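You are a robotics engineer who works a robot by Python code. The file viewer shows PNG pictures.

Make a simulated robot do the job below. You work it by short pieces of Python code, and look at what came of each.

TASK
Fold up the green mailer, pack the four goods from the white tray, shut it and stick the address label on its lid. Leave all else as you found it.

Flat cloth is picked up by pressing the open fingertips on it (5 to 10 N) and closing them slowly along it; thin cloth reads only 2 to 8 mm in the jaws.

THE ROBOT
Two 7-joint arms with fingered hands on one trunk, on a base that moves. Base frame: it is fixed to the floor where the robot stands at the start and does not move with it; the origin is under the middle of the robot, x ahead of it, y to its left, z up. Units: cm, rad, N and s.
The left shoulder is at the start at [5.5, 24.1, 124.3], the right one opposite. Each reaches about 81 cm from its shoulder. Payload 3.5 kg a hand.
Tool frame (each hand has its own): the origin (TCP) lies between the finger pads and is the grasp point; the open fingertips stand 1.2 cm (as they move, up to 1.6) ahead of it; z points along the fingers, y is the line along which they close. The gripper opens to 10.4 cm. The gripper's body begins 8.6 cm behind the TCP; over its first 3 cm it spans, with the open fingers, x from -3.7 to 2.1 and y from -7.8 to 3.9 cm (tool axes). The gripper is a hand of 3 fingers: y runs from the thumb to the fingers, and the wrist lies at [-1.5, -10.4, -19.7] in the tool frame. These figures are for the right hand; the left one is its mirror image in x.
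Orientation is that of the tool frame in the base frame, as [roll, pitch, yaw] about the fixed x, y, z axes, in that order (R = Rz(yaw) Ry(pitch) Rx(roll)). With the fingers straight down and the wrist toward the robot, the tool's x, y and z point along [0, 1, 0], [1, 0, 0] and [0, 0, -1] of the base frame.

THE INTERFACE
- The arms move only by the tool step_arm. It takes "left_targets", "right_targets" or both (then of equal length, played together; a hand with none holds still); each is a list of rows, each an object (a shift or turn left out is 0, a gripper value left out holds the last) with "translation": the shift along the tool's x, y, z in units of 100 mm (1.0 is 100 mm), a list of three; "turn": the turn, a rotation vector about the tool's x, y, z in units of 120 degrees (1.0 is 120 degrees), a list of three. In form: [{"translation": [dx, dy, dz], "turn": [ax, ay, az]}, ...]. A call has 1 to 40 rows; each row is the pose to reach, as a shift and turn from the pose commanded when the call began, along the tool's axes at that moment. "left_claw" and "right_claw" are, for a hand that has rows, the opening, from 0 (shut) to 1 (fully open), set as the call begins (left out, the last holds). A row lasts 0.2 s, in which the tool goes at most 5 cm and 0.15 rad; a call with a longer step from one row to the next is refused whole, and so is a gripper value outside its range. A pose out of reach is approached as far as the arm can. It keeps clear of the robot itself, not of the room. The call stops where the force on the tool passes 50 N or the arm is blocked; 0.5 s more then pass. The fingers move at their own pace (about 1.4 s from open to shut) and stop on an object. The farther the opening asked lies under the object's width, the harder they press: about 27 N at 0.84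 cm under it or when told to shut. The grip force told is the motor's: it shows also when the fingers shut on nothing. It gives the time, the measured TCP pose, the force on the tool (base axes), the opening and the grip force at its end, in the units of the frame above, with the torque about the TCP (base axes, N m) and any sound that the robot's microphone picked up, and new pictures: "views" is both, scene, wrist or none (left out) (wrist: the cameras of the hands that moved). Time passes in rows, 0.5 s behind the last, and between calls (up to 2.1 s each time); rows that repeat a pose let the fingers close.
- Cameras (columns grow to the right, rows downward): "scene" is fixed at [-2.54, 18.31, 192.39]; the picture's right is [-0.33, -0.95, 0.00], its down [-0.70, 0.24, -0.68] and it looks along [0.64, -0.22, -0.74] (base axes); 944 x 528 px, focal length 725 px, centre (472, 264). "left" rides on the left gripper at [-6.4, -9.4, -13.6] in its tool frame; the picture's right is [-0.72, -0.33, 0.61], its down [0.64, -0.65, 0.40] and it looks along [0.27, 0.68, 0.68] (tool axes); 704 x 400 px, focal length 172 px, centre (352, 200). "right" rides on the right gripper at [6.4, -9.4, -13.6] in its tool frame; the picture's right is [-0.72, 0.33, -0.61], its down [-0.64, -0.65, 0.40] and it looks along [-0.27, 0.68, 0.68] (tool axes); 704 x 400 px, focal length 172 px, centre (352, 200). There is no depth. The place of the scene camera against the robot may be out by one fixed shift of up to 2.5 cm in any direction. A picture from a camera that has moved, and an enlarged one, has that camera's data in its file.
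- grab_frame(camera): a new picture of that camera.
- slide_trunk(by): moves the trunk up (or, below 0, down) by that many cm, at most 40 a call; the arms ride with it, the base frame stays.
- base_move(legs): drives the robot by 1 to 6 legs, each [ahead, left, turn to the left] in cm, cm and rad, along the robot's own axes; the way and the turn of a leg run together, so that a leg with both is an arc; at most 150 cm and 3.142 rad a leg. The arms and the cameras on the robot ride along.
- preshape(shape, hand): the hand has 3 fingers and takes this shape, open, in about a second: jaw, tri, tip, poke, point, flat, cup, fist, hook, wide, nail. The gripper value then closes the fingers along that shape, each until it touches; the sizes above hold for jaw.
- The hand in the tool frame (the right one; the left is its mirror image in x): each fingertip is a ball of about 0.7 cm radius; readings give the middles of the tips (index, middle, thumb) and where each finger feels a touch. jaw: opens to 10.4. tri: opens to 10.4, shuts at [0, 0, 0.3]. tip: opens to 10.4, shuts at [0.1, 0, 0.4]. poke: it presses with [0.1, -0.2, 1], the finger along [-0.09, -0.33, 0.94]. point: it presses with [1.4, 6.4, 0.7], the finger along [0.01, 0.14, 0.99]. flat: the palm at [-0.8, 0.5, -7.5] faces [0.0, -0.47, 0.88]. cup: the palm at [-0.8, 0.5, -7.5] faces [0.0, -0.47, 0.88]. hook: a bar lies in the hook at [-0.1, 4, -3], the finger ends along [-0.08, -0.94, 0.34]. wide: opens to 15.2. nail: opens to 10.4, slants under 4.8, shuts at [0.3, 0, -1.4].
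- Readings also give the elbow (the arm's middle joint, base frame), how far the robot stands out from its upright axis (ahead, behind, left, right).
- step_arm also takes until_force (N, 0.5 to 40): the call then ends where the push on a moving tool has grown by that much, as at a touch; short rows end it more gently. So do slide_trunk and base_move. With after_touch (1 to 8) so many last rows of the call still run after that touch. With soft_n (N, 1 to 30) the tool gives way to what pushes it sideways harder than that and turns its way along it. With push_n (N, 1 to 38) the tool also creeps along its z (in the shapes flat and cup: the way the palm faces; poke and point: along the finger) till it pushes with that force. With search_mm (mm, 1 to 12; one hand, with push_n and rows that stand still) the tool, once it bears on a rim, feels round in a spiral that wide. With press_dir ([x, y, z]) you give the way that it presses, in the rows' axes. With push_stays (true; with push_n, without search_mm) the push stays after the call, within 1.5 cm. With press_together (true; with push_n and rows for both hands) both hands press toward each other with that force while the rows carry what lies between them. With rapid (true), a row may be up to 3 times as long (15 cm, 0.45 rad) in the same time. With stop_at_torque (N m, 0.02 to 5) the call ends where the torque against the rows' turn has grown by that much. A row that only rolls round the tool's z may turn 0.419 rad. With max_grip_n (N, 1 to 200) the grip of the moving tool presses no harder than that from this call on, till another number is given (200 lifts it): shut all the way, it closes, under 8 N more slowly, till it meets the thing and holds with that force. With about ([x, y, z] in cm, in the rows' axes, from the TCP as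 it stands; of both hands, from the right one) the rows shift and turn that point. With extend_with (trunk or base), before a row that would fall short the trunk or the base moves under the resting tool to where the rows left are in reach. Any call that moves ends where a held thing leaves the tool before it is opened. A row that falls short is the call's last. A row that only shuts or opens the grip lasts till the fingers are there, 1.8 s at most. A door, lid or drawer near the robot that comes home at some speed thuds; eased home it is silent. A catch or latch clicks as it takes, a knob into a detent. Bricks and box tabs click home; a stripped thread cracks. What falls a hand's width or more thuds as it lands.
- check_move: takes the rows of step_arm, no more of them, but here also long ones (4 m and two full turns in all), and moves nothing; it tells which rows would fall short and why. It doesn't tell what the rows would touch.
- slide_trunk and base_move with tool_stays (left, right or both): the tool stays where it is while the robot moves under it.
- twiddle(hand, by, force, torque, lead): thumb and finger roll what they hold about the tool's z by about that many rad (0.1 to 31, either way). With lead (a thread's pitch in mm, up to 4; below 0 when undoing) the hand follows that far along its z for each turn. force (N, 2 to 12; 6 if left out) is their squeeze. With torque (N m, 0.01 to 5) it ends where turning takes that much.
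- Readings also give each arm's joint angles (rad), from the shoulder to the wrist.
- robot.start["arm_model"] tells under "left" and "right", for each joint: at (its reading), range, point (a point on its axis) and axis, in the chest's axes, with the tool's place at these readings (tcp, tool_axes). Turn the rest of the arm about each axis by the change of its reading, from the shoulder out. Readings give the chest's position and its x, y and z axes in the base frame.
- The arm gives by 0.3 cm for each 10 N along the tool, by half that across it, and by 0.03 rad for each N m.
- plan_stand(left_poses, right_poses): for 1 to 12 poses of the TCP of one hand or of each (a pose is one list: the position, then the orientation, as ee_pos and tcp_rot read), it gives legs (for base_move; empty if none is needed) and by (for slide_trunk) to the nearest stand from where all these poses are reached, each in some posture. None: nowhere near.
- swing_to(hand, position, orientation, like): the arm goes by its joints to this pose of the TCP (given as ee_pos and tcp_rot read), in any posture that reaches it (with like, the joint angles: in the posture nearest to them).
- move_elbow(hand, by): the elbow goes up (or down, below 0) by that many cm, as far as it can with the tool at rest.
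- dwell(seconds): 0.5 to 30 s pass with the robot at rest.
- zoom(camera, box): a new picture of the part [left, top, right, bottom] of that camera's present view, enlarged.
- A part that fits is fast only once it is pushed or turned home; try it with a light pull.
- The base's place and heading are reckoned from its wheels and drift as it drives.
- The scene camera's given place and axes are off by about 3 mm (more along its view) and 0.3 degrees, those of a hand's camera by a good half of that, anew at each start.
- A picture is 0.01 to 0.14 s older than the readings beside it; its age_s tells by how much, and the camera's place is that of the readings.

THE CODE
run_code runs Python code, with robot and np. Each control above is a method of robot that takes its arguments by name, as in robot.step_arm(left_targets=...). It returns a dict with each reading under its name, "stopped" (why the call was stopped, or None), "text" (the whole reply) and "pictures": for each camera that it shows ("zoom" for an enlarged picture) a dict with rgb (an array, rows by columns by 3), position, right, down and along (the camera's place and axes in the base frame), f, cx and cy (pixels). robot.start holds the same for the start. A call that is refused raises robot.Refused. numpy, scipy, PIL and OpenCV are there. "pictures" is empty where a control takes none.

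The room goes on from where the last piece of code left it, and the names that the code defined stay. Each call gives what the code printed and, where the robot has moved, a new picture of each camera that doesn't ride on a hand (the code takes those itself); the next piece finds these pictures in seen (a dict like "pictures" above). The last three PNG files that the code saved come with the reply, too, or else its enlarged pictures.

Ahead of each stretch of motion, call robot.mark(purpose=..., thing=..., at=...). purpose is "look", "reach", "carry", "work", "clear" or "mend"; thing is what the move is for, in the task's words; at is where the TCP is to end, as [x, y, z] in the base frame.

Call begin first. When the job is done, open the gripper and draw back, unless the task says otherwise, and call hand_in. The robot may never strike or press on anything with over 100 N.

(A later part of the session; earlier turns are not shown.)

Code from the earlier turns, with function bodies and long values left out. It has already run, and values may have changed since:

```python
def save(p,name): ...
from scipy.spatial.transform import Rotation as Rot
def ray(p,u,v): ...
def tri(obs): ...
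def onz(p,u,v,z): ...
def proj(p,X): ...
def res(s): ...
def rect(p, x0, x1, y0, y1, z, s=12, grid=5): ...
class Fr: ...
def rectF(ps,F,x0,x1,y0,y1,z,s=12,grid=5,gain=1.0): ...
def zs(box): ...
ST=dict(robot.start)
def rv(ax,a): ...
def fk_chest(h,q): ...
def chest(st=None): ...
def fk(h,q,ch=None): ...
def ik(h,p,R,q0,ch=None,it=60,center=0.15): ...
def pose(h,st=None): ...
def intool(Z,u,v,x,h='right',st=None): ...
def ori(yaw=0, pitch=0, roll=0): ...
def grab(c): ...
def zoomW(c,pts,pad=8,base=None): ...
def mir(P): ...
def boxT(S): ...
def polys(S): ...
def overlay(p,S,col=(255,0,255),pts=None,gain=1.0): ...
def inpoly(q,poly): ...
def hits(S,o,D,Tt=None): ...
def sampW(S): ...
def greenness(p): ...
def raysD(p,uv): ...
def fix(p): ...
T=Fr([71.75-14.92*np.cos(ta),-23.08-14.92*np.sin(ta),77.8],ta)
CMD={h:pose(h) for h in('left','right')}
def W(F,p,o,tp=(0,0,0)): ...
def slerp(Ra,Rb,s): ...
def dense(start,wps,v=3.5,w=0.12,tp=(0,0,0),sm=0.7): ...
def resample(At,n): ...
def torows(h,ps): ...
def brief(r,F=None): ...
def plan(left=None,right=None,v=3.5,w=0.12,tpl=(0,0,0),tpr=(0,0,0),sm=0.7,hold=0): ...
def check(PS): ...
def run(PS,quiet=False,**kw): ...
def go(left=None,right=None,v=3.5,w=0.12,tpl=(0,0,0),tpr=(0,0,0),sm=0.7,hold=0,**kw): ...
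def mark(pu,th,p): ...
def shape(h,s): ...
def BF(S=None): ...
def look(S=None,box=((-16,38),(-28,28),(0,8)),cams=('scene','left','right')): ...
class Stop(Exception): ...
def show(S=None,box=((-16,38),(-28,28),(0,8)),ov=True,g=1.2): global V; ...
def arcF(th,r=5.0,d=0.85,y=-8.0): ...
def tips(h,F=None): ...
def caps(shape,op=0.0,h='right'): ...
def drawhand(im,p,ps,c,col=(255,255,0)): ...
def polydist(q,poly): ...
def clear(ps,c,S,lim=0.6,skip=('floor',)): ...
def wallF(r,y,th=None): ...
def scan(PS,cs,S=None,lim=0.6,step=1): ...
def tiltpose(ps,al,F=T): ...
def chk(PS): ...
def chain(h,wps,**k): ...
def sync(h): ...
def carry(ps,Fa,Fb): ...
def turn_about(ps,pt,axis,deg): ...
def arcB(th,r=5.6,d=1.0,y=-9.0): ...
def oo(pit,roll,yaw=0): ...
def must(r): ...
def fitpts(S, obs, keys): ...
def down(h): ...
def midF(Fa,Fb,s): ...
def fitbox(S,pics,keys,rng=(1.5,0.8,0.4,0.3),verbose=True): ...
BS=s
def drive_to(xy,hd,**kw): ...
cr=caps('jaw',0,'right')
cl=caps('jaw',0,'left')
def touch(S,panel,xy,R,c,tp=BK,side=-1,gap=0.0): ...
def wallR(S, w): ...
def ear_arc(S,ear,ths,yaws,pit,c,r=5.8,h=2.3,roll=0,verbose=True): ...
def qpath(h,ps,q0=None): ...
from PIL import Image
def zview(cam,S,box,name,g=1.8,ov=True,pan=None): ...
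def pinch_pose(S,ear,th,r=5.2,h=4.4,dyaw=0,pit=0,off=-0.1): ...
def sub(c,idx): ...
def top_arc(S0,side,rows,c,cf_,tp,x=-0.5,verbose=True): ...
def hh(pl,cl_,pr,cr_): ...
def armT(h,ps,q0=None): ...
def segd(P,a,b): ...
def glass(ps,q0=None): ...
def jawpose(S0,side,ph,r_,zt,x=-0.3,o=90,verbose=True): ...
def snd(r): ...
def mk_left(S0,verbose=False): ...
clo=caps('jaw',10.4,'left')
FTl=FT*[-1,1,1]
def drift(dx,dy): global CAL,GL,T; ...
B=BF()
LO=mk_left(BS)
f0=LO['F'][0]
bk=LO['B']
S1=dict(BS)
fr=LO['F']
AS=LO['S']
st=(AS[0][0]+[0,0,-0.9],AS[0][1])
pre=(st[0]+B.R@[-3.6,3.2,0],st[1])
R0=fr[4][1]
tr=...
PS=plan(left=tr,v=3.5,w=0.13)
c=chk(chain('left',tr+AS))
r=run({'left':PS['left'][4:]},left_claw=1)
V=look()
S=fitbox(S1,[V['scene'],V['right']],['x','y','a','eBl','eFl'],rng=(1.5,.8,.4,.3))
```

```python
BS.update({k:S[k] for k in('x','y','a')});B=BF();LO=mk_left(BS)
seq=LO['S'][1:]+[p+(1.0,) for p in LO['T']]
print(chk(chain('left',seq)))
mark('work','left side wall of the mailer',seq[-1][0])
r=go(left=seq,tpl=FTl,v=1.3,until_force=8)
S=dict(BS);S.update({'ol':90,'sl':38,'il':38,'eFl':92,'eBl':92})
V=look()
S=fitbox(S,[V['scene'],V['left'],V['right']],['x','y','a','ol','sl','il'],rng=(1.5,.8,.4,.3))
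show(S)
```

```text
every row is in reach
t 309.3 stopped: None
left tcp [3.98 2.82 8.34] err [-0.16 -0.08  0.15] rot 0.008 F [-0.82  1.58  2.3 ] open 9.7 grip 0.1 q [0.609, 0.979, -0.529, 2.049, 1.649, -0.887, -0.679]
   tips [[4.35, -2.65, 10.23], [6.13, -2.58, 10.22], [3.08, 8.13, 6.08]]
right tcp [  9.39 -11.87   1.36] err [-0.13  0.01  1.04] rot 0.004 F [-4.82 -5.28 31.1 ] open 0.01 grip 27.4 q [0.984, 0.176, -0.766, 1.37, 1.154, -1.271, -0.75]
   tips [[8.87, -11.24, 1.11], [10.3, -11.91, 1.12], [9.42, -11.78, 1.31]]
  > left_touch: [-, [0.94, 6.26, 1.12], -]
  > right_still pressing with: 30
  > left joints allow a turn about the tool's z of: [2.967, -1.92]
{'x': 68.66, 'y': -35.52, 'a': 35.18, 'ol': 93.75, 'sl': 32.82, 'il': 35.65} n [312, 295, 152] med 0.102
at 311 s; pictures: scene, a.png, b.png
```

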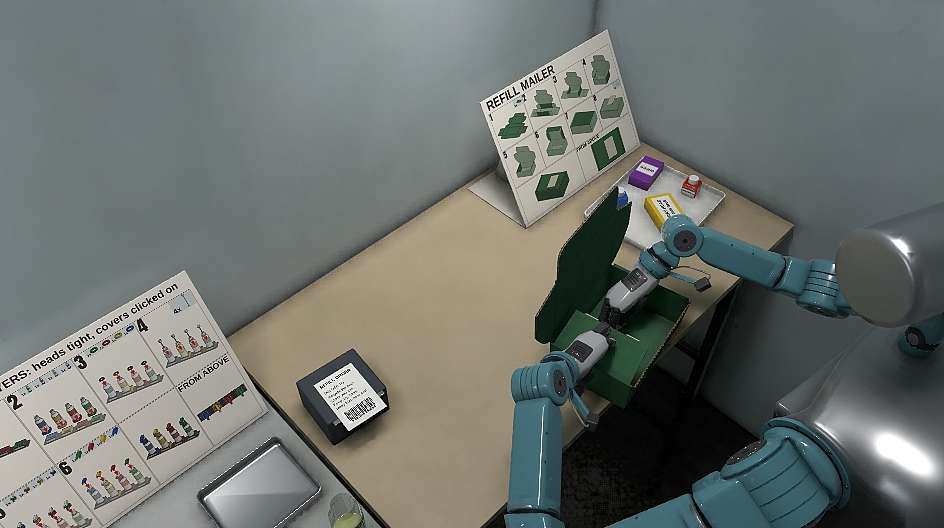

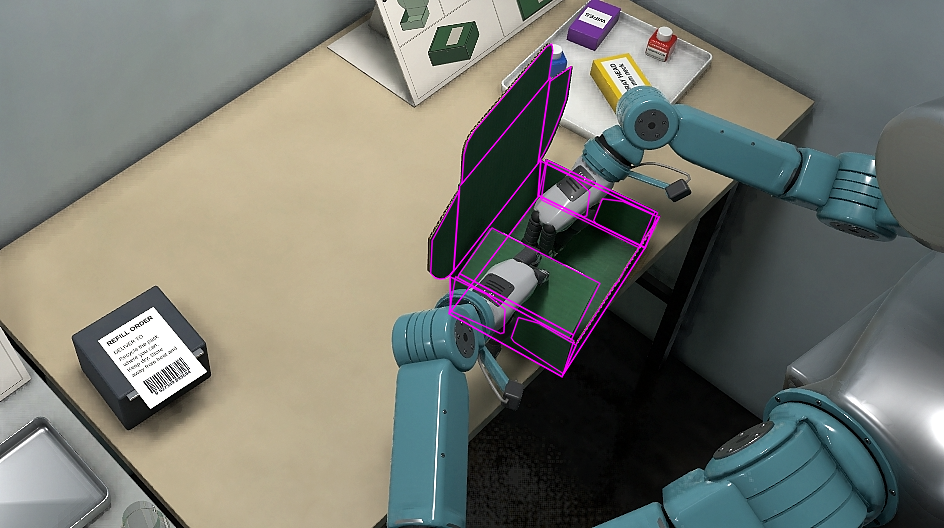

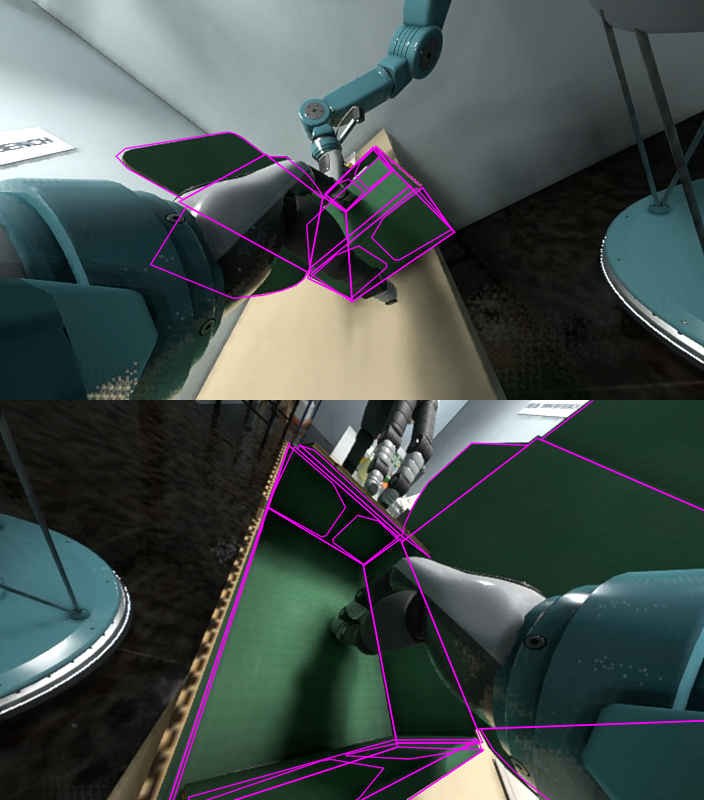

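```python
BS.update({k:S[k] for k in('x','y')});BS['a']=34.9;B=BF();LO=mk_left(BS)
J=[((j[0][0]+B.R@[0,dy,0],j[0][1]),j[1]) for j,dy in zip(LO['J'],(0.1,0.25,0.3,0.35))]
mark('work','left inner wall of the mailer',J[-1][0][0])
r=go(left=[J[0][0]],v=1.8,w=0.1,sm=0.3,left_claw=J[0][1]/10.4,max_grip_n=15,quiet=True); must(r); print(tips('left',B),r['left_wrist_force'],r['left_grasp_force'])
for j in J[1:]:
    r=go(left=[j[0]],v=0.8,w=0.1,sm=0.3,left_claw=j[1]/10.4,until_force=12,quiet=True); print(tips('left',B),r['left_wrist_force'],r['left_grasp_force'],r['left_opening'],snd(r)); must(r)
g=W(B,(0,12.15,3.5),(-90,-1,0))
r=run({'left':[g]*5},left_claw=0,max_grip_n=200); print(tips('left',B),snd(r))
S=dict(BS);S.update({'ol':90,'sl':90,'il':90,'eFl':90,'eBl':90})
V=look()
S=fitbox(S,[V['scene'],V['left'],V['right']],['x','y','a','B','F','lid'],rng=(1.5,.8,.4,.3))
zA=zview('scene',S,((-9,9),(8,13),(0,8)),'a.png',ov=False,g=2.0)
zB=zview('right',S,((-8,8),(10,12.5),(0,8)),'b.png',ov=False,g=3.5)
```

```text
[[-0.58  6.66  8.52]
 [ 1.05  6.48  8.66]
 [ 0.03 13.3   4.28]] [0.5, -0.1, 2.3] 5.0
[[-0.52  7.01  6.25]
 [ 1.14  6.71  6.25]
 [-0.03 12.98  4.45]] [0.3, 0.2, 2.8] 4.4 4.95 []
[[-0.53  8.    4.37]
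 [ 1.22  7.85  4.3 ]
 [ 0.1  12.88  4.06]] [0.8, -0.6, 3.2] 5.0 3.83 []
[[-0.72  9.42  3.51]
 [ 1.13  9.33  3.58]
 [-0.09 12.9   3.68]] [-0.8, -0.4, 0.6] 11.0 2.83 []
t 316.9 stopped: None
left tcp [5.15 1.84 3.97] err [ 0.08 -0.38  0.47] rot 0.018 F [ 2.04 -4.44  2.3 ] open 2.25 grip 24.1 q [0.906, 0.81, -0.815, 1.963, 1.281, -1.206, -0.365]
   tips [[4.96, -0.17, 3.73], [6.58, 0.17, 3.65], [4.85, 2.89, 3.9]]
right tcp [  9.4  -11.85   1.36] err [-0.12  0.03  1.04] rot 0.004 F [-3.87 -4.17 29.1 ] open 0.01 grip 26.4 q [0.984, 0.175, -0.766, 1.368, 1.154, -1.271, -0.75]
   tips [[8.87, -11.23, 1.11], [10.31, -11.89, 1.12], [9.43, -11.77, 1.31]]
  > left_mean force: [3.49, -4.73, 2.73]
  > left_touch: [[-0.6, 1.5, 0.43], [1.13, 1.58, 0.44], [-0.06, -0.59, 0.13]]
  > right_mean force: [-1.4, -5.51, 29.82]
  > right_still pressing with: 30
  > left joints allow a turn about the tool's z of: [2.967, -1.571]
[[-0.55  9.82  3.73]
 [ 1.11  9.86  3.65]
 [-0.09 12.85  3.9 ]] []
{'x': 68.57, 'y': -35.5, 'a': 34.79, 'B': 84.44, 'F': 89.68, 'lid': 2.93} n [295, 269, 276] med 0.096
at 318 s; pictures: scene, a.png, b.png
```

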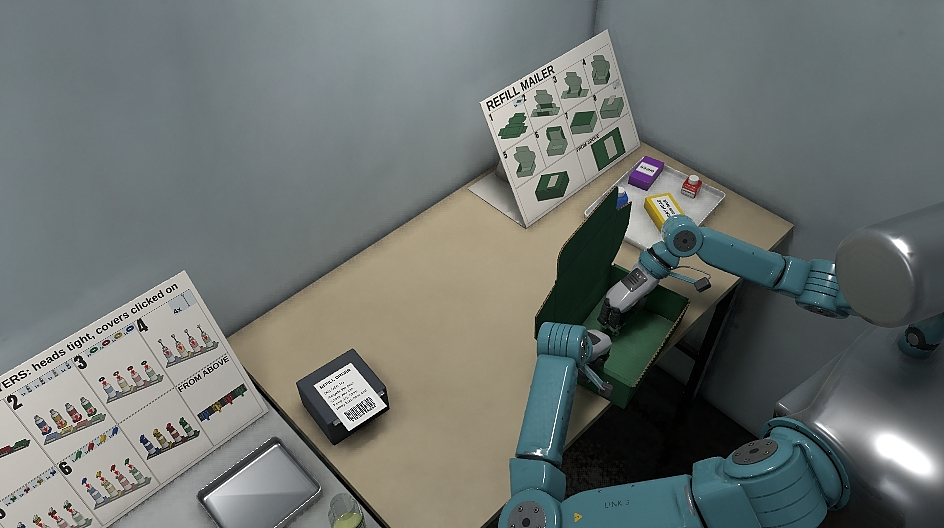

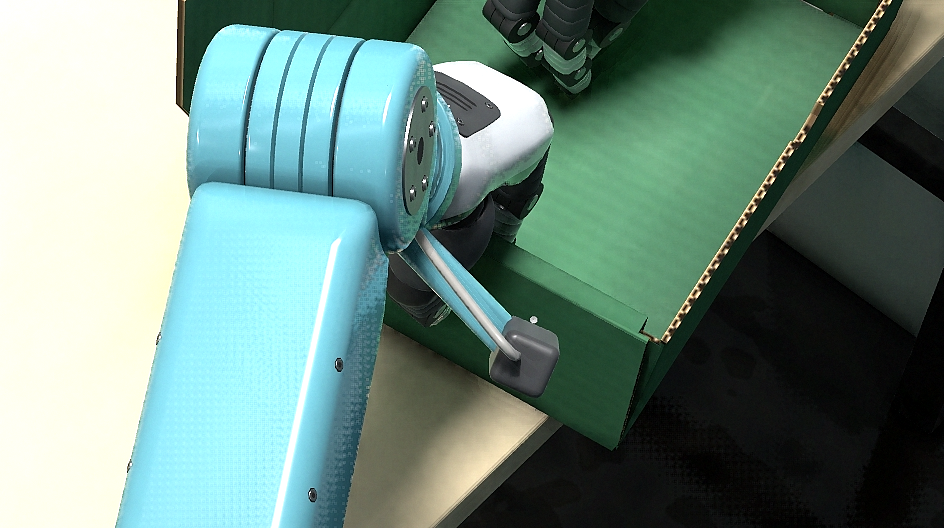

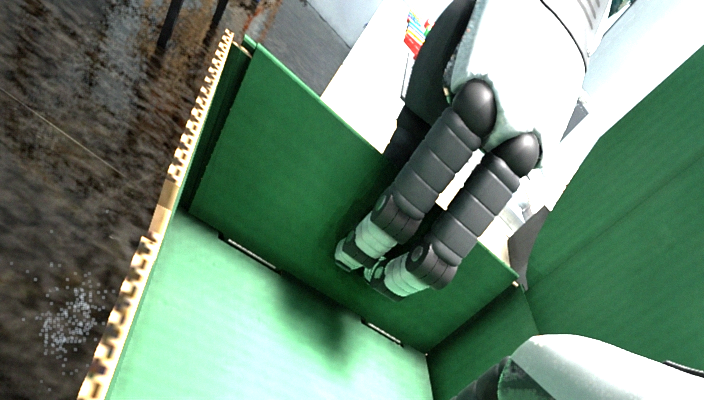

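```python
g=CMD['left']
mark('work','left inner wall of the mailer',g[0]+[0,0,0.9])
r=run({'left':[(g[0]+[0,0,0.18*k],g[1]) for k in(1,2,3,4,5,5,5)]},until_force=22); print(tips('left',B),snd(r))
zA=zview('scene',S,((-9,9),(8,13),(0,8)),'a.png',ov=False,g=2.0)
zB=zview('right',S,((-8,8),(10,12.5),(0,8)),'b.png',ov=False,g=3.5)
```

```text
t 319.6 stopped: None
left tcp [5.24 2.26 3.91] err [ 0.16  0.04 -0.49] rot 0.008 F [ 3.72 -2.46 -5.1 ] open 1.11 grip 26.8 q [0.913, 0.817, -0.813, 1.967, 1.285, -1.223, -0.358]
   tips [[4.69, 0.9, 3.59], [6.51, 1.05, 3.69], [4.98, 2.78, 3.83]]
right tcp [  9.36 -11.74   1.27] err [-0.16  0.14  0.95] rot 0.006 F [-5.1  -3.72 31.1 ] open 0.01 grip 27.6 q [0.984, 0.175, -0.766, 1.37, 1.154, -1.271, -0.75]
   tips [[8.83, -11.12, 1.02], [10.27, -11.78, 1.03], [9.39, -11.66, 1.22]]
  > left_mean force: [3.95, -0.73, -5.31]
  > left_touch: [[-0.79, 0.81, 0.34], [0.97, 0.74, 0.17], [-0.12, -0.08, 0.1]]
  > right_mean force: [-2.25, -4.93, 30.45]
  > right_still pressing with: 30
  > left joints allow a turn about the tool's z of: [2.967, -1.571]
[[-0.61 10.92  3.59]
 [ 1.2  10.74  3.69]
 [ 0.01 12.72  3.83]] []
at 320 s; pictures: scene, a.png, b.png
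```

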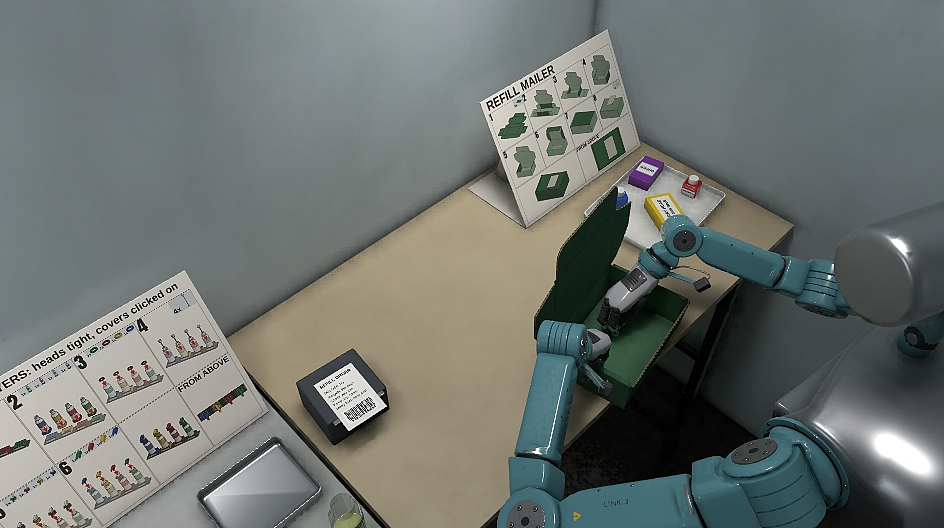

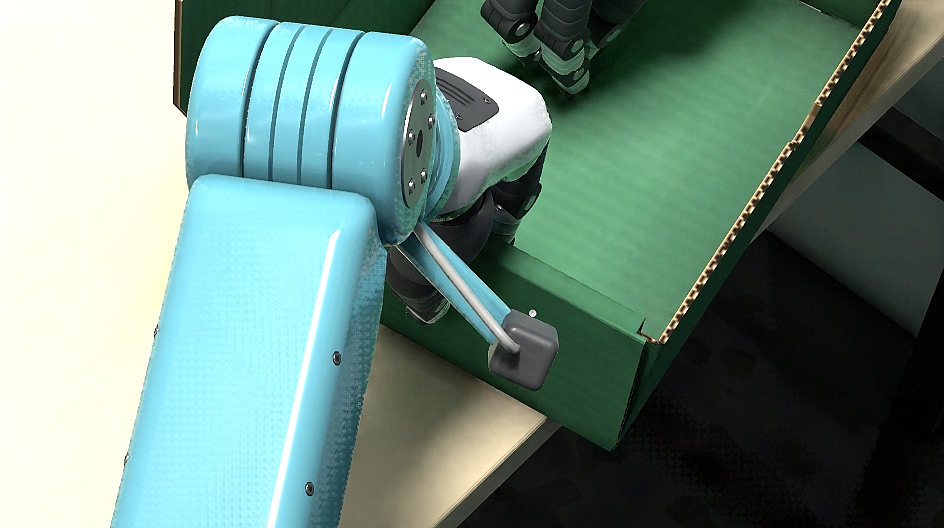

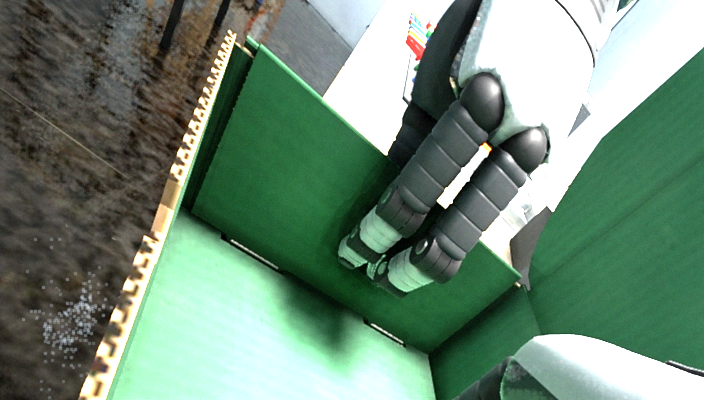

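```python
g=CMD['left']
mark('work','left inner wall of the mailer (tabs into the slots)',g[0]-[0,0,1.2])
r=run({'left':[(g[0]-[0,0,0.25*k],g[1]) for k in(1,2,3,4,5,6,6)]},until_force=22,quiet=True); print(r['stopped'],r['left_wrist_force'],snd(r))
sync('left');g=CMD['left']
mark('clear','left side wall of the mailer',g[0]+[0,0,0.7])
r=run({'left':[(g[0]+[0,0,0.3],g[1]),(g[0]+[0,0,0.7],g[1]),(g[0]+[0,0,1.0],g[1])]},left_claw=0.27); print(tips('left',B),snd(r))
zB=zview('right',S,((-8,8),(10,12.5),(0,8)),'b.png',ov=False,g=3.5)
```

```text
None [0.2, 3.2, 15.0] []
t 322.3 stopped: None
left tcp [5.01 2.13 4.13] err [-0.15 -0.01 -0.25] rot 0.008 F [-0.02 -0.76 -0.2 ] open 2.99 grip 0.1 q [0.911, 0.817, -0.812, 1.969, 1.286, -1.222, -0.36]
   tips [[4.71, -0.19, 3.85], [6.43, 0.12, 3.83], [4.61, 4.08, 3.96]]
right tcp [  9.36 -11.75   1.27] err [-0.17  0.13  0.95] rot 0.005 F [-1.99 -3.16 29.8 ] open 0.01 grip 27.1 q [0.984, 0.175, -0.764, 1.368, 1.154, -1.269, -0.752]
   tips [[8.83, -11.13, 1.02], [10.26, -11.79, 1.03], [9.38, -11.67, 1.22]]
  > right_still pressing with: 30
  > left joints allow a turn about the tool's z of: [2.967, -1.571]
[[-0.79  9.84  3.85]
 [ 0.96  9.84  3.83]
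 [-0.12 14.07  3.96]] []
at 322 s; pictures: scene, b.png
```

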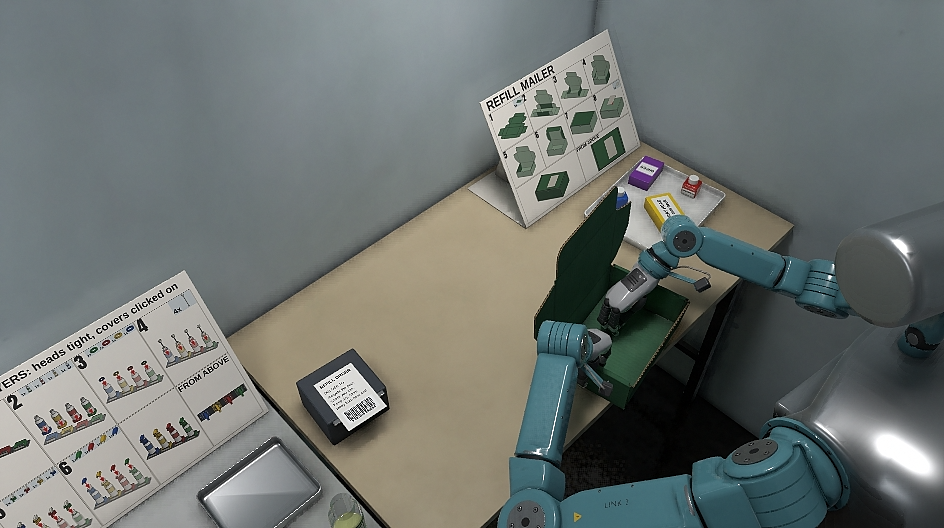

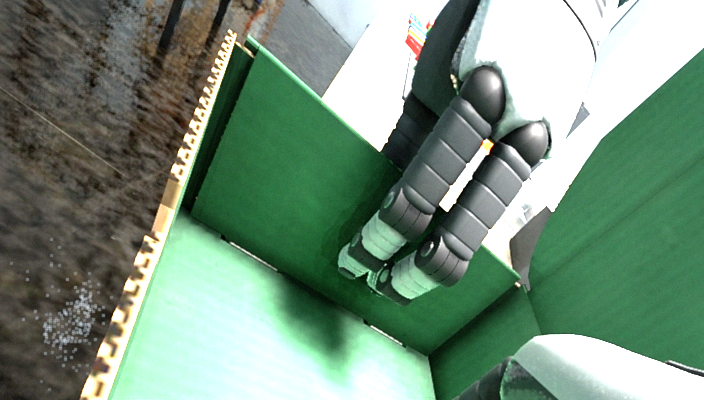

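```python
up=W(B,(0.2,11.9,10.0),(-90,0,0))
mark('reach','top of the left side wall',up[0])
r=go(left=[up],v=2.5,quiet=True); must(r)
r=run({'left':[up]},left_claw=0,quiet=True); must(r); print(tips('left',B),snd(r))
dn=W(B,(0.2,11.8,9.2),(-90,0,0))
mark('work','top of the left side wall (tabs into the slots)',dn[0])
r=run({'left':[dn]*10},push_n=20); print(tips('left',B),snd(r))
zB=zview('right',S,((-8,8),(10,12.5),(0,8)),'b.png',ov=False,g=3.5)
```

```text
[[-0.66 11.66  9.12]
 [ 0.93 11.91  9.09]
 [-0.08 12.64  9.18]] []
t 327.8 stopped: None
left tcp [5.1  1.64 8.52] err [-0.02 -0.03  0.61] rot 0.000 F [-1.35 -2.24 20.4 ] open 0.0 grip 27.2 q [0.981, 0.817, -0.77, 2.009, 1.347, -1.285, -0.305]
   tips [[4.47, 1.6, 8.39], [6.35, 2.0, 8.39], [5.41, 1.71, 8.53]]
right tcp [  9.36 -11.75   1.27] err [-0.17  0.13  0.95] rot 0.008 F [-0.36 -2.25 28.5 ] open 0.01 grip 27.3 q [0.984, 0.173, -0.764, 1.365, 1.154, -1.265, -0.754]
   tips [[8.83, -11.13, 1.02], [10.26, -11.79, 1.03], [9.38, -11.67, 1.22]]
  > left_mean force: [-1.31, -1.79, 18.53]
  > right_mean force: [0.86, -2.36, 28.41]
  > right_still pressing with: 30
  > left joints allow a turn about the tool's z of: [2.967, -1.571]
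  > heard: click, click
[[-0.71 11.65  8.39]
 [ 1.21 11.7   8.39]
 [ 0.24 11.59  8.53]] ['heard: click, click']
at 328 s; pictures: scene, b.png
```

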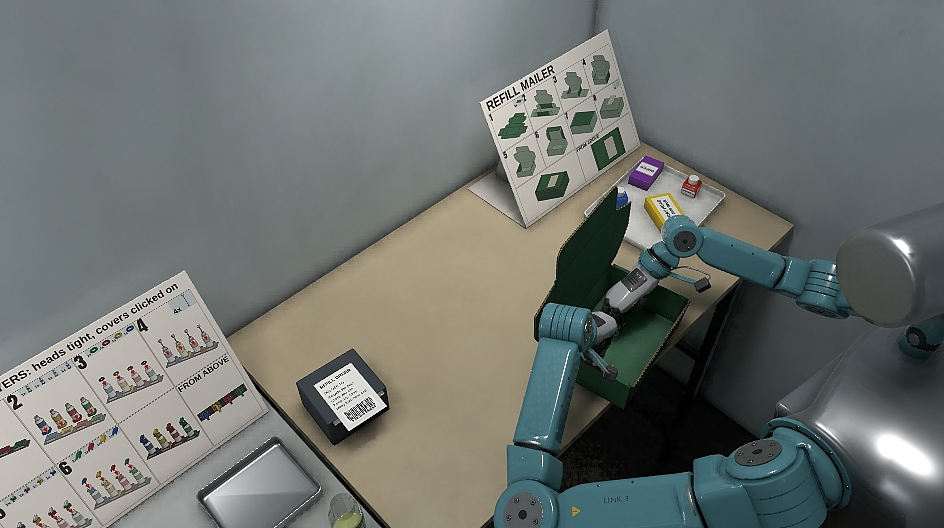

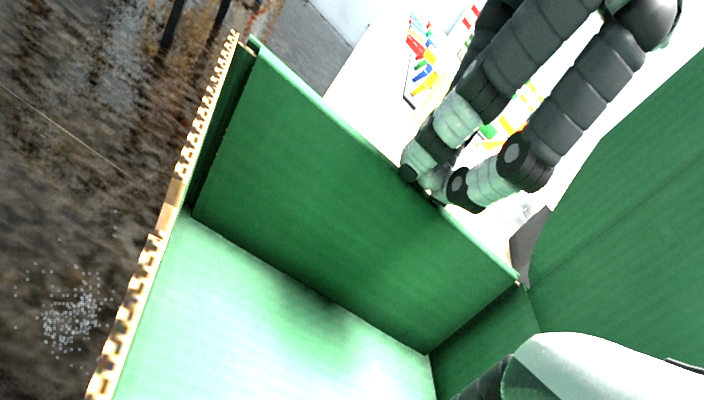

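```python
BS.update(S);BS.update(F=86);B=BF()
def cl_self(): pass
S2=dict(BS);S2['B']=84
pl,i1=touch(S2,'B',(7.95+2.9,6.3),B.R@ori(-48,8,0),cl,side=1);pr,i2=touch(S2,'B',(7.95+2.9,-6.3),B.R@ori(48,8,0),cr,side=1)
print(B.l(pl[0]),i1,clear(pl,cl,S2,1.5,skip=('B','floor')));print(B.l(pr[0]),i2,clear(pr,cr,S2,1.5,skip=('B','floor')),hh(pl,cl,pr,cr))
bx,by,bh=ST['robot x, y, heading']
pv=B.w([8,-6.3,0]);da=bh-B.a
def Frot(F,pv,da,sh=(0,0,0)): return Fr(pv+rv([0,0,1],da)@(F.o-pv)+np.array(sh),F.a+da)
Fm=Frot(B,pv,da/2);Fe=Frot(B,pv,da)
print('end',T.l(Fe.o),np.degrees(Fe.a-T.a),Fe.l([bx,by,0]))
pre=lambda p:(p[0]+B.R@[-1.2,0,0],p[1])
Lw=[W(B,(0.5,11.5,10.0),(-88,0,0)),W(B,(1.5,7.0,9.5),(-65,4,0)),pre(pl)]
Rw=[(CMD['right'][0]+[0,0,2.4],CMD['right'][1],1.5),pre(pr)]
PS=plan(left=Lw,right=Rw,v=2.5);scan(PS,{'left':cl,'right':cr},BS,0.8);print(chk(PS),min(hh(a,cl,b,cr) for a,b in zip(PS['left'],PS['right'])))
L2=[pl,carry(pl,B,Fm),carry(pl,B,Fe)];R2=[pr,carry(pr,B,Fm),carry(pr,B,Fe)]
print(chk(plan(left=Lw+L2,right=Rw+R2,v=3.5)))
cT=T.w([17,-10.5,0]);an=T.a+np.radians(-3);bl=Fe.l([bx,by,0]);tgt=cT[:2]+Rot.from_euler('z',an).as_matrix()[:2,:2]@bl[:2];print(T.l([*tgt,0]))
```

```text
[5.28 6.56 3.66] (np.float64(2.75), 8, [14.3, 5.7]) {'lid': (0.1, 8), 'sl': (1.3, 10), 'il': (1.3, 10)}
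[ 5.28 -6.56  3.66] (np.float64(2.75), 8, [14.3, -5.7]) {'lid': (0.1, 8), 'eBr': (1.4, 10), 'sr': (1.3, 10), 'ir': (1.3, 10)} 7.2
end [ 9.33 -6.92  0.  ] -9.323914208546265 [-52.81  -6.41 -78.07]
left 0 {'ol': (-0.1, 12), 'sl': (-0.1, 12), 'il': (0.1, 9)}
right 0 {'table': (-0.8, 12)}
right 1 {'table': (-0.1, 12)}
right 2 {'table': (0.7, 12)}
every row is in reach 5.0
every row is in reach
[-36.07 -14.14 -78.07]
at 328 s; pictures: scene
```

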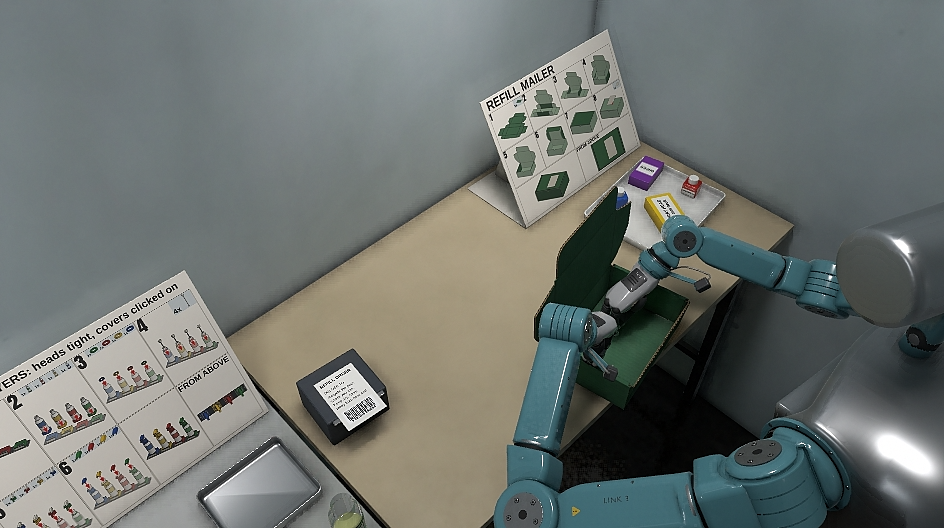

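```python
pl,i1=touch(S2,'B',(7.95+2.2,5.6),B.R@ori(-30,30,0),cl,side=1);pr,i2=touch(S2,'B',(7.95+2.2,-5.6),B.R@ori(30,30,0),cr,side=1)
print(B.l(pl[0]),i1,clear(pl,cl,S2,1.5,skip=('B','floor')));print(B.l(pr[0]),i2,clear(pr,cr,S2,1.5,skip=('B','floor')),hh(pl,cl,pr,cr))
pv=B.w([0,-5.6,0]);Fm=Frot(B,pv,da/2);Fe=Frot(B,pv,da)
print('end',T.l(Fe.o),np.degrees(Fe.a-T.a),Fe.l([bx,by,0]))
pre=lambda p:(p[0]+B.R@[-1.0,0,0.3],p[1])
Lw=[W(B,(0.5,11.5,10.0),(-88,0,0)),W(B,(2.5,6.5,9.8),(-58,12,0)),pre(pl),pl+(1.5,)]
Rw=[(CMD['right'][0]+[0,0,2.6],CMD['right'][1],1.5),pre(pr),pr+(1.5,)]
PS=plan(left=Lw,right=Rw,v=2.5);scan(PS,{'left':cl,'right':cr},BS,0.7);c=chk(PS);m=min(hh(a,cl,b,cr) for a,b in zip(PS['left'],PS['right']));print(c,m)
L2=[carry(pl,B,Fm),carry(pl,B,Fe)];R2=[carry(pr,B,Fm),carry(pr,B,Fe)]
c2=chk(plan(left=Lw+L2,right=Rw+R2,v=3.5));print(c2)
```

```text
[6.12 5.83 2.69] (np.float64(1.67), 9, [10.4, 6.4]) {'F': (1.5, 4), 'lid': (0.6, 8), 'eFl': (1.4, 2), 'ol': (1.0, 2), 'sl': (1.0, 2), 'il': (1.1, 0), 'table': (1.3, 12)}
[ 6.12 -5.83  2.69] (np.float64(1.67), 9, [10.4, -6.4]) {'F': (1.5, 4), 'lid': (0.6, 8), 'eFr': (1.5, 2), 'eBr': (1.5, 10), 'or': (1.0, 2), 'sr': (1.0, 2), 'ir': (1.1, 0), 'table': (1.3, 12)} 7.8
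end [ 9.12 -9.65  0.  ] -9.323914208546265 [-53.04  -3.68 -78.07]
left 0 {'ol': (-0.0, 12), 'sl': (-0.0, 12), 'il': (0.1, 9)}
left 11 {'B': (0.4, 9)}
left 12 {'B': (-0.0, 9), 'lid': (0.5, 8)}
right 0 {'table': (-0.7, 12)}
right 1 {'table': (0.3, 12)}
right 11 {'B': (0.2, 9), 'lid': (0.7, 8)}
right 12 {'B': (-0.0, 9), 'lid': (0.5, 8)}
every row is in reach 5.6
every row is in reach
at 328 s; pictures: scene
```

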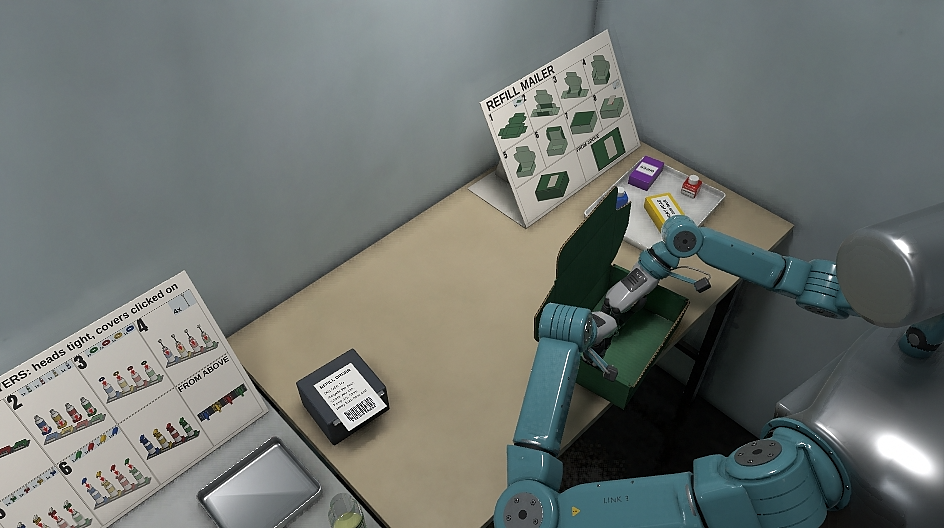

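```python
pl=(pl[0]+[0,0,0.3],pl[1]);pr=(pr[0]+[0,0,0.3],pr[1])
mark('reach','back wall of the mailer (to slide it onto the table)',pr[0])
r=run({h:[(CMD[h][0]+[0,0,d],CMD[h][1]) for d in(1.0,2.0)] for h in('left','right')},quiet=True); must(r); sync('left');sync('right')
print(tips('left',B),tips('right',B))
r=go(left=[W(B,(2.5,6.5,9.9),(-58,12,0)),pre(pl)],right=[pre(pr)],v=2.5,quiet=True); must(r)
mark('carry','mailer',carry(pr,B,Fe)[0])
r=go(left=[pl,carry(pl,B,Fm),carry(pl,B,Fe)],right=[pr,carry(pr,B,Fm),carry(pr,B,Fe)],v=1.2,w=0.06); must(r)
S=dict(BS);S.update(x=Fe.o[0],y=Fe.o[1],a=np.degrees(Fe.a))
V=look(S)
S=fitbox(S,[V['scene'],V['left'],V['right']],['x','y','a','B','lid'],rng=(3,1.5,.8,.4,.3))
show(S);print(T.l(BF(S).o),tips('left',BF(S)),tips('right',BF(S)))
```

```text
[[-0.63 11.77  9.28]
 [ 1.24 11.84  9.36]
 [ 0.18 11.79  9.61]] [[ 1.27 -2.    1.22]
 [ 2.52 -2.89  1.31]
 [ 1.7  -2.45  1.5 ]]
t 334.9 stopped: None
left tcp [16.06 -4.84  2.8 ] err [-0.04  0.06 -0.19] rot 0.016 F [-0.66 -0.25  0.1 ] open 0.0 grip 26.9 q [0.735, 0.651, -0.86, 1.869, 0.279, -0.648, 0.586]
   tips [[15.82, -5.42, 2.57], [16.95, -3.92, 2.62], [16.21, -4.68, 2.86]]
right tcp [ 14.19 -16.29   2.81] err [-0.02  0.11 -0.18] rot 0.011 F [ 0.02  0.76 -0.7 ] open 0.01 grip 27.0 q [0.545, 0.162, -0.565, 1.787, 0.199, -0.827, 0.138]
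   tips [[14.48, -15.5, 2.68], [14.78, -17.01, 2.67], [14.41, -16.15, 2.86]]
  > left joints allow a turn about the tool's z of: [0.524, -1.745]
  > right joints allow a turn about the tool's z of: [0.349, -3.84]
{'x': 71.18, 'y': -33.43, 'a': 24.15, 'B': 83.3, 'lid': 3.62} n [288, 165, 196] med 0.124
[10.44 -8.87  0.  ] [[5.36 3.48 2.57]
 [6.48 4.98 2.62]
 [5.75 4.21 2.86]] [[ 4.08 -6.61  2.68]
 [ 4.38 -8.12  2.67]
 [ 4.01 -7.27  2.86]]
at 335 s; pictures: scene, a.png, b.png
```

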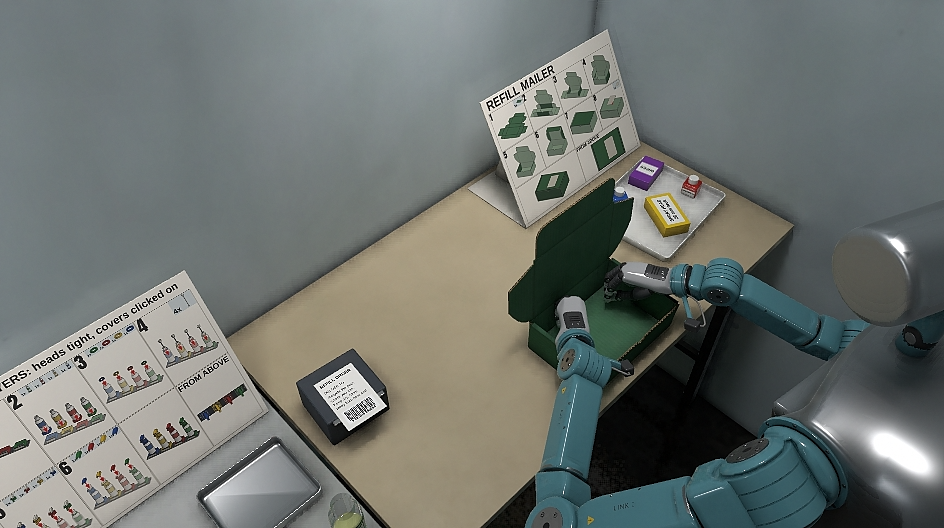

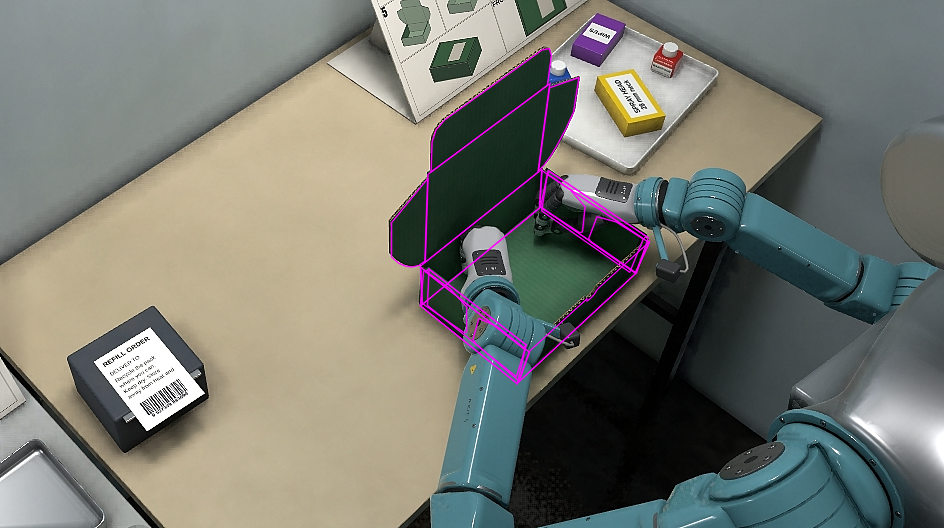

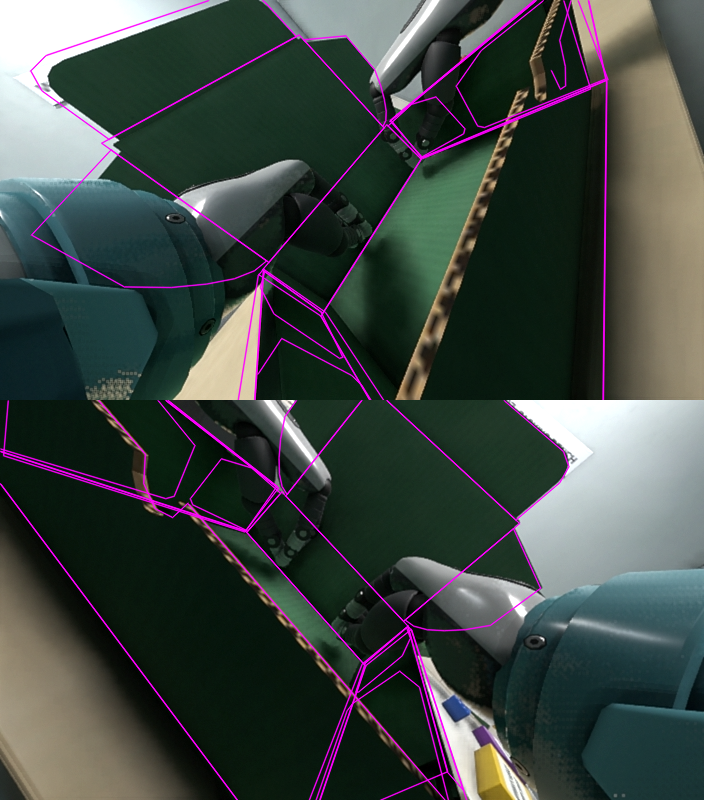

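```python
zg=zs((590,145,730,265));Image.fromarray(zg['rgb']).save('c.png')
BS.update(S);B=BF()
cT=T.w([17,-8.7,0]);an=T.a;bl=Fe.l([bx,by,0]);tgt=cT[:2]+Rot.from_euler('z',an).as_matrix()[:2,:2]@bl[:2];print(T.l([*tgt,0]))
mark('carry','mailer',T.w([23,-14.5,3]))
r=drive_to(tgt,an+(bh-Fe.a))
S=dict(BS);S.update(x=cT[0],y=cT[1],a=np.degrees(an))
V=look(S)
Sa=fitbox(S,[V['scene']],['x','y','a','B','lid'],rng=(3,1.5,.8,.4,.3))
show(Sa);print(T.l(BF(Sa).o),tips('left',BF(Sa)),tips('right',BF(Sa)))
```

```text
[-36.04 -12.38 -78.07]
leg [8.384490810369012, -7.03858162212445, 0.16273300211261355]
t 339.3 stopped: None
left tcp [23.17 -3.31  2.86] err [ 7.07  1.58 -0.13] rot 0.154 F [ 0.76 -0.02 -0.1 ] open 0.0 grip 26.9 q [0.735, 0.651, -0.86, 1.868, 0.279, -0.648, 0.586]
   tips [[23.02, -3.92, 2.63], [23.9, -2.27, 2.68], [23.29, -3.14, 2.92]]
right tcp [ 23.23 -14.78   2.94] err [ 9.01  1.61 -0.05] rot 0.160 F [ 0.17  0.36 -0.3 ] open 0.01 grip 26.8 q [0.545, 0.162, -0.565, 1.787, 0.199, -0.826, 0.136]
   tips [[23.39, -13.95, 2.81], [23.91, -15.4, 2.8], [23.42, -14.62, 2.99]]
[30.79, -56.08, 0.414]
{'x': 77.32, 'y': -29.95, 'a': 22.9, 'B': 85.25, 'lid': 1.74} n [290] med 0.044
[17.47 -8.24  0.  ] [[5.44 4.47 2.63]
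 [6.27 6.15 2.68]
 [5.68 5.26 2.92]] [[ 6.07 -5.55  2.81]
 [ 6.64 -6.98  2.8 ]
 [ 6.12 -6.21  2.99]]
at 339 s; pictures: scene, c.png, a.png, b.png
```

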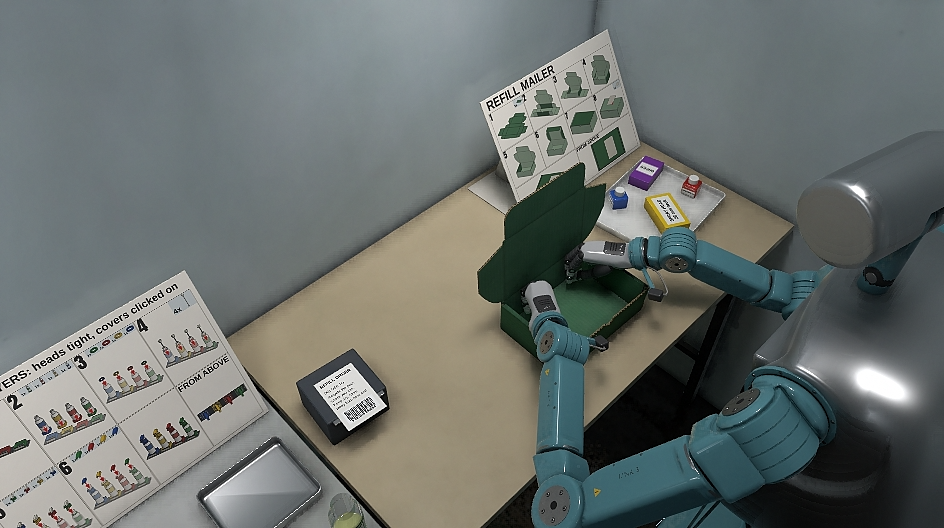

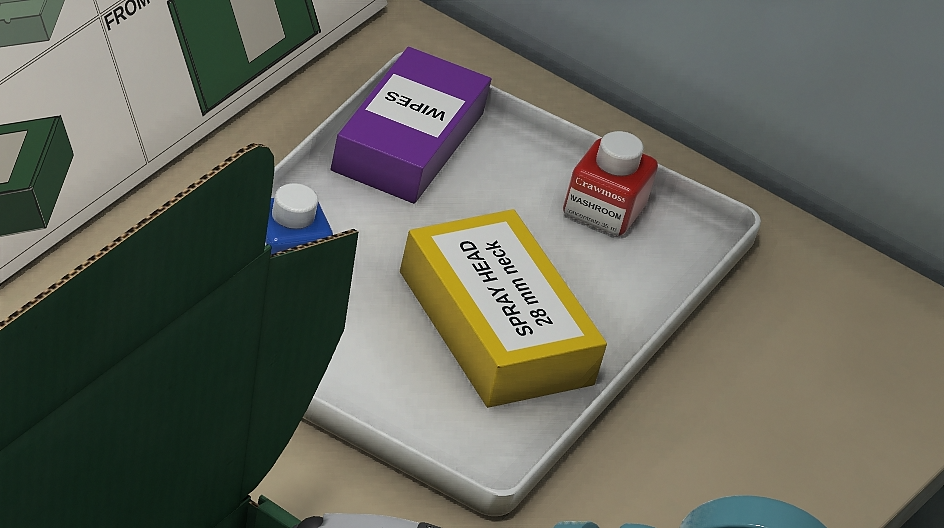

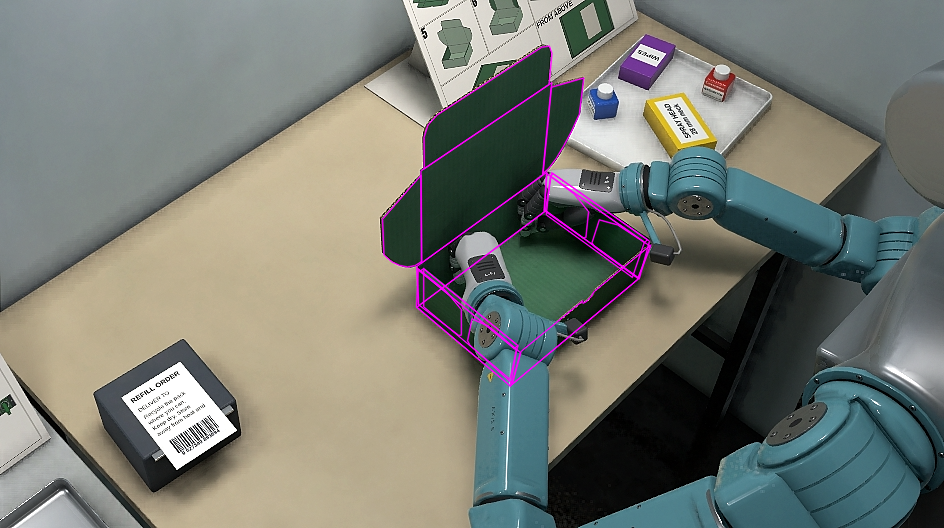

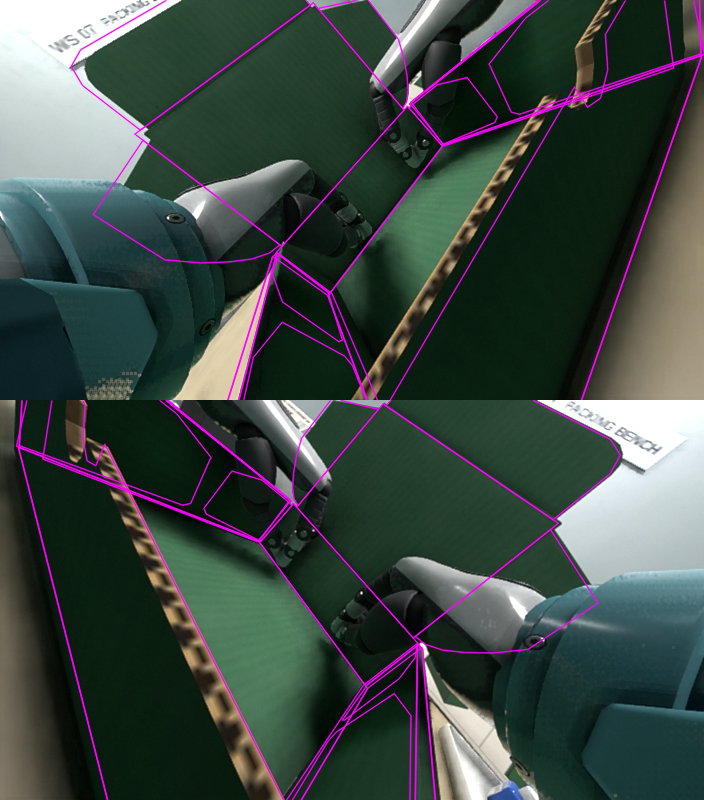

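```python
Sb=fitbox(Sa,[V['left'],V['right']],['x','y','a'],rng=(.8,.4,.3))
BS.update(Sa);B=BF()
z0=T.o[2]+0.3
def edge_h(p,bot,top):
    b=onz(p,*bot,z0);o,d=ray(p,*top);t=((b[:2]-o[:2])@d[:2])/(d[:2]@d[:2]);return (o+t*d)[2]-z0,np.linalg.norm((o+t*d)[:2]-b[:2])
for nm,ed in[('yellow',[((401,272),(409,230)),((488,407),(497,367)),((596,385),(606,345))]),('purple',[((331,169),(337,136)),((415,203),(423,166))])]:
    print(nm,[np.round(edge_h(zg,*e),2).tolist() for e in ed])
def rect(p,uv,h):
    P=np.array([T.l(onz(p,*q,z0+h))[:2] for q in uv]);c=P.mean(0);e1=(P[1]-P[0]+P[2]-P[3])/2;e2=(P[3]-P[0]+P[2]-P[1])/2
    return c.round(2),round(np.linalg.norm(e1),2),round(np.degrees(np.arctan2(e1[1],e1[0])),1),round(np.linalg.norm(e2),2),round(np.degrees(np.arctan2(e2[1],e2[0])),1)
print('yellow',rect(zg,[(497,367),(409,230),(514,209),(606,345)],3.0))
print('purple',rect(zg,[(423,166),(337,136),(409,47),(492,78)],2.4))
zb=zs((600,175,640,220));zr_=zs((672,165,712,208))
Image.fromarray(zb['rgb']).save('a.png');Image.fromarray(zr_['rgb']).save('b.png')
```

```text
{'x': 77.39, 'y': -29.98, 'a': 22.86} n [200, 171] med 0.056
yellow [[2.93, 0.1], [2.79, 0.09], [2.78, 0.11]]
purple [[2.32, 0.05], [2.6, 0.04]]
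yellow (array([ 21.38, -45.17]), np.float64(10.48), np.float64(-29.0), np.float64(5.95), np.float64(-118.5))
purple (array([ 33.49, -54.05]), np.float64(4.88), np.float64(14.4), np.float64(8.95), np.float64(-78.3))
at 339 s; pictures: a.png, b.png
```

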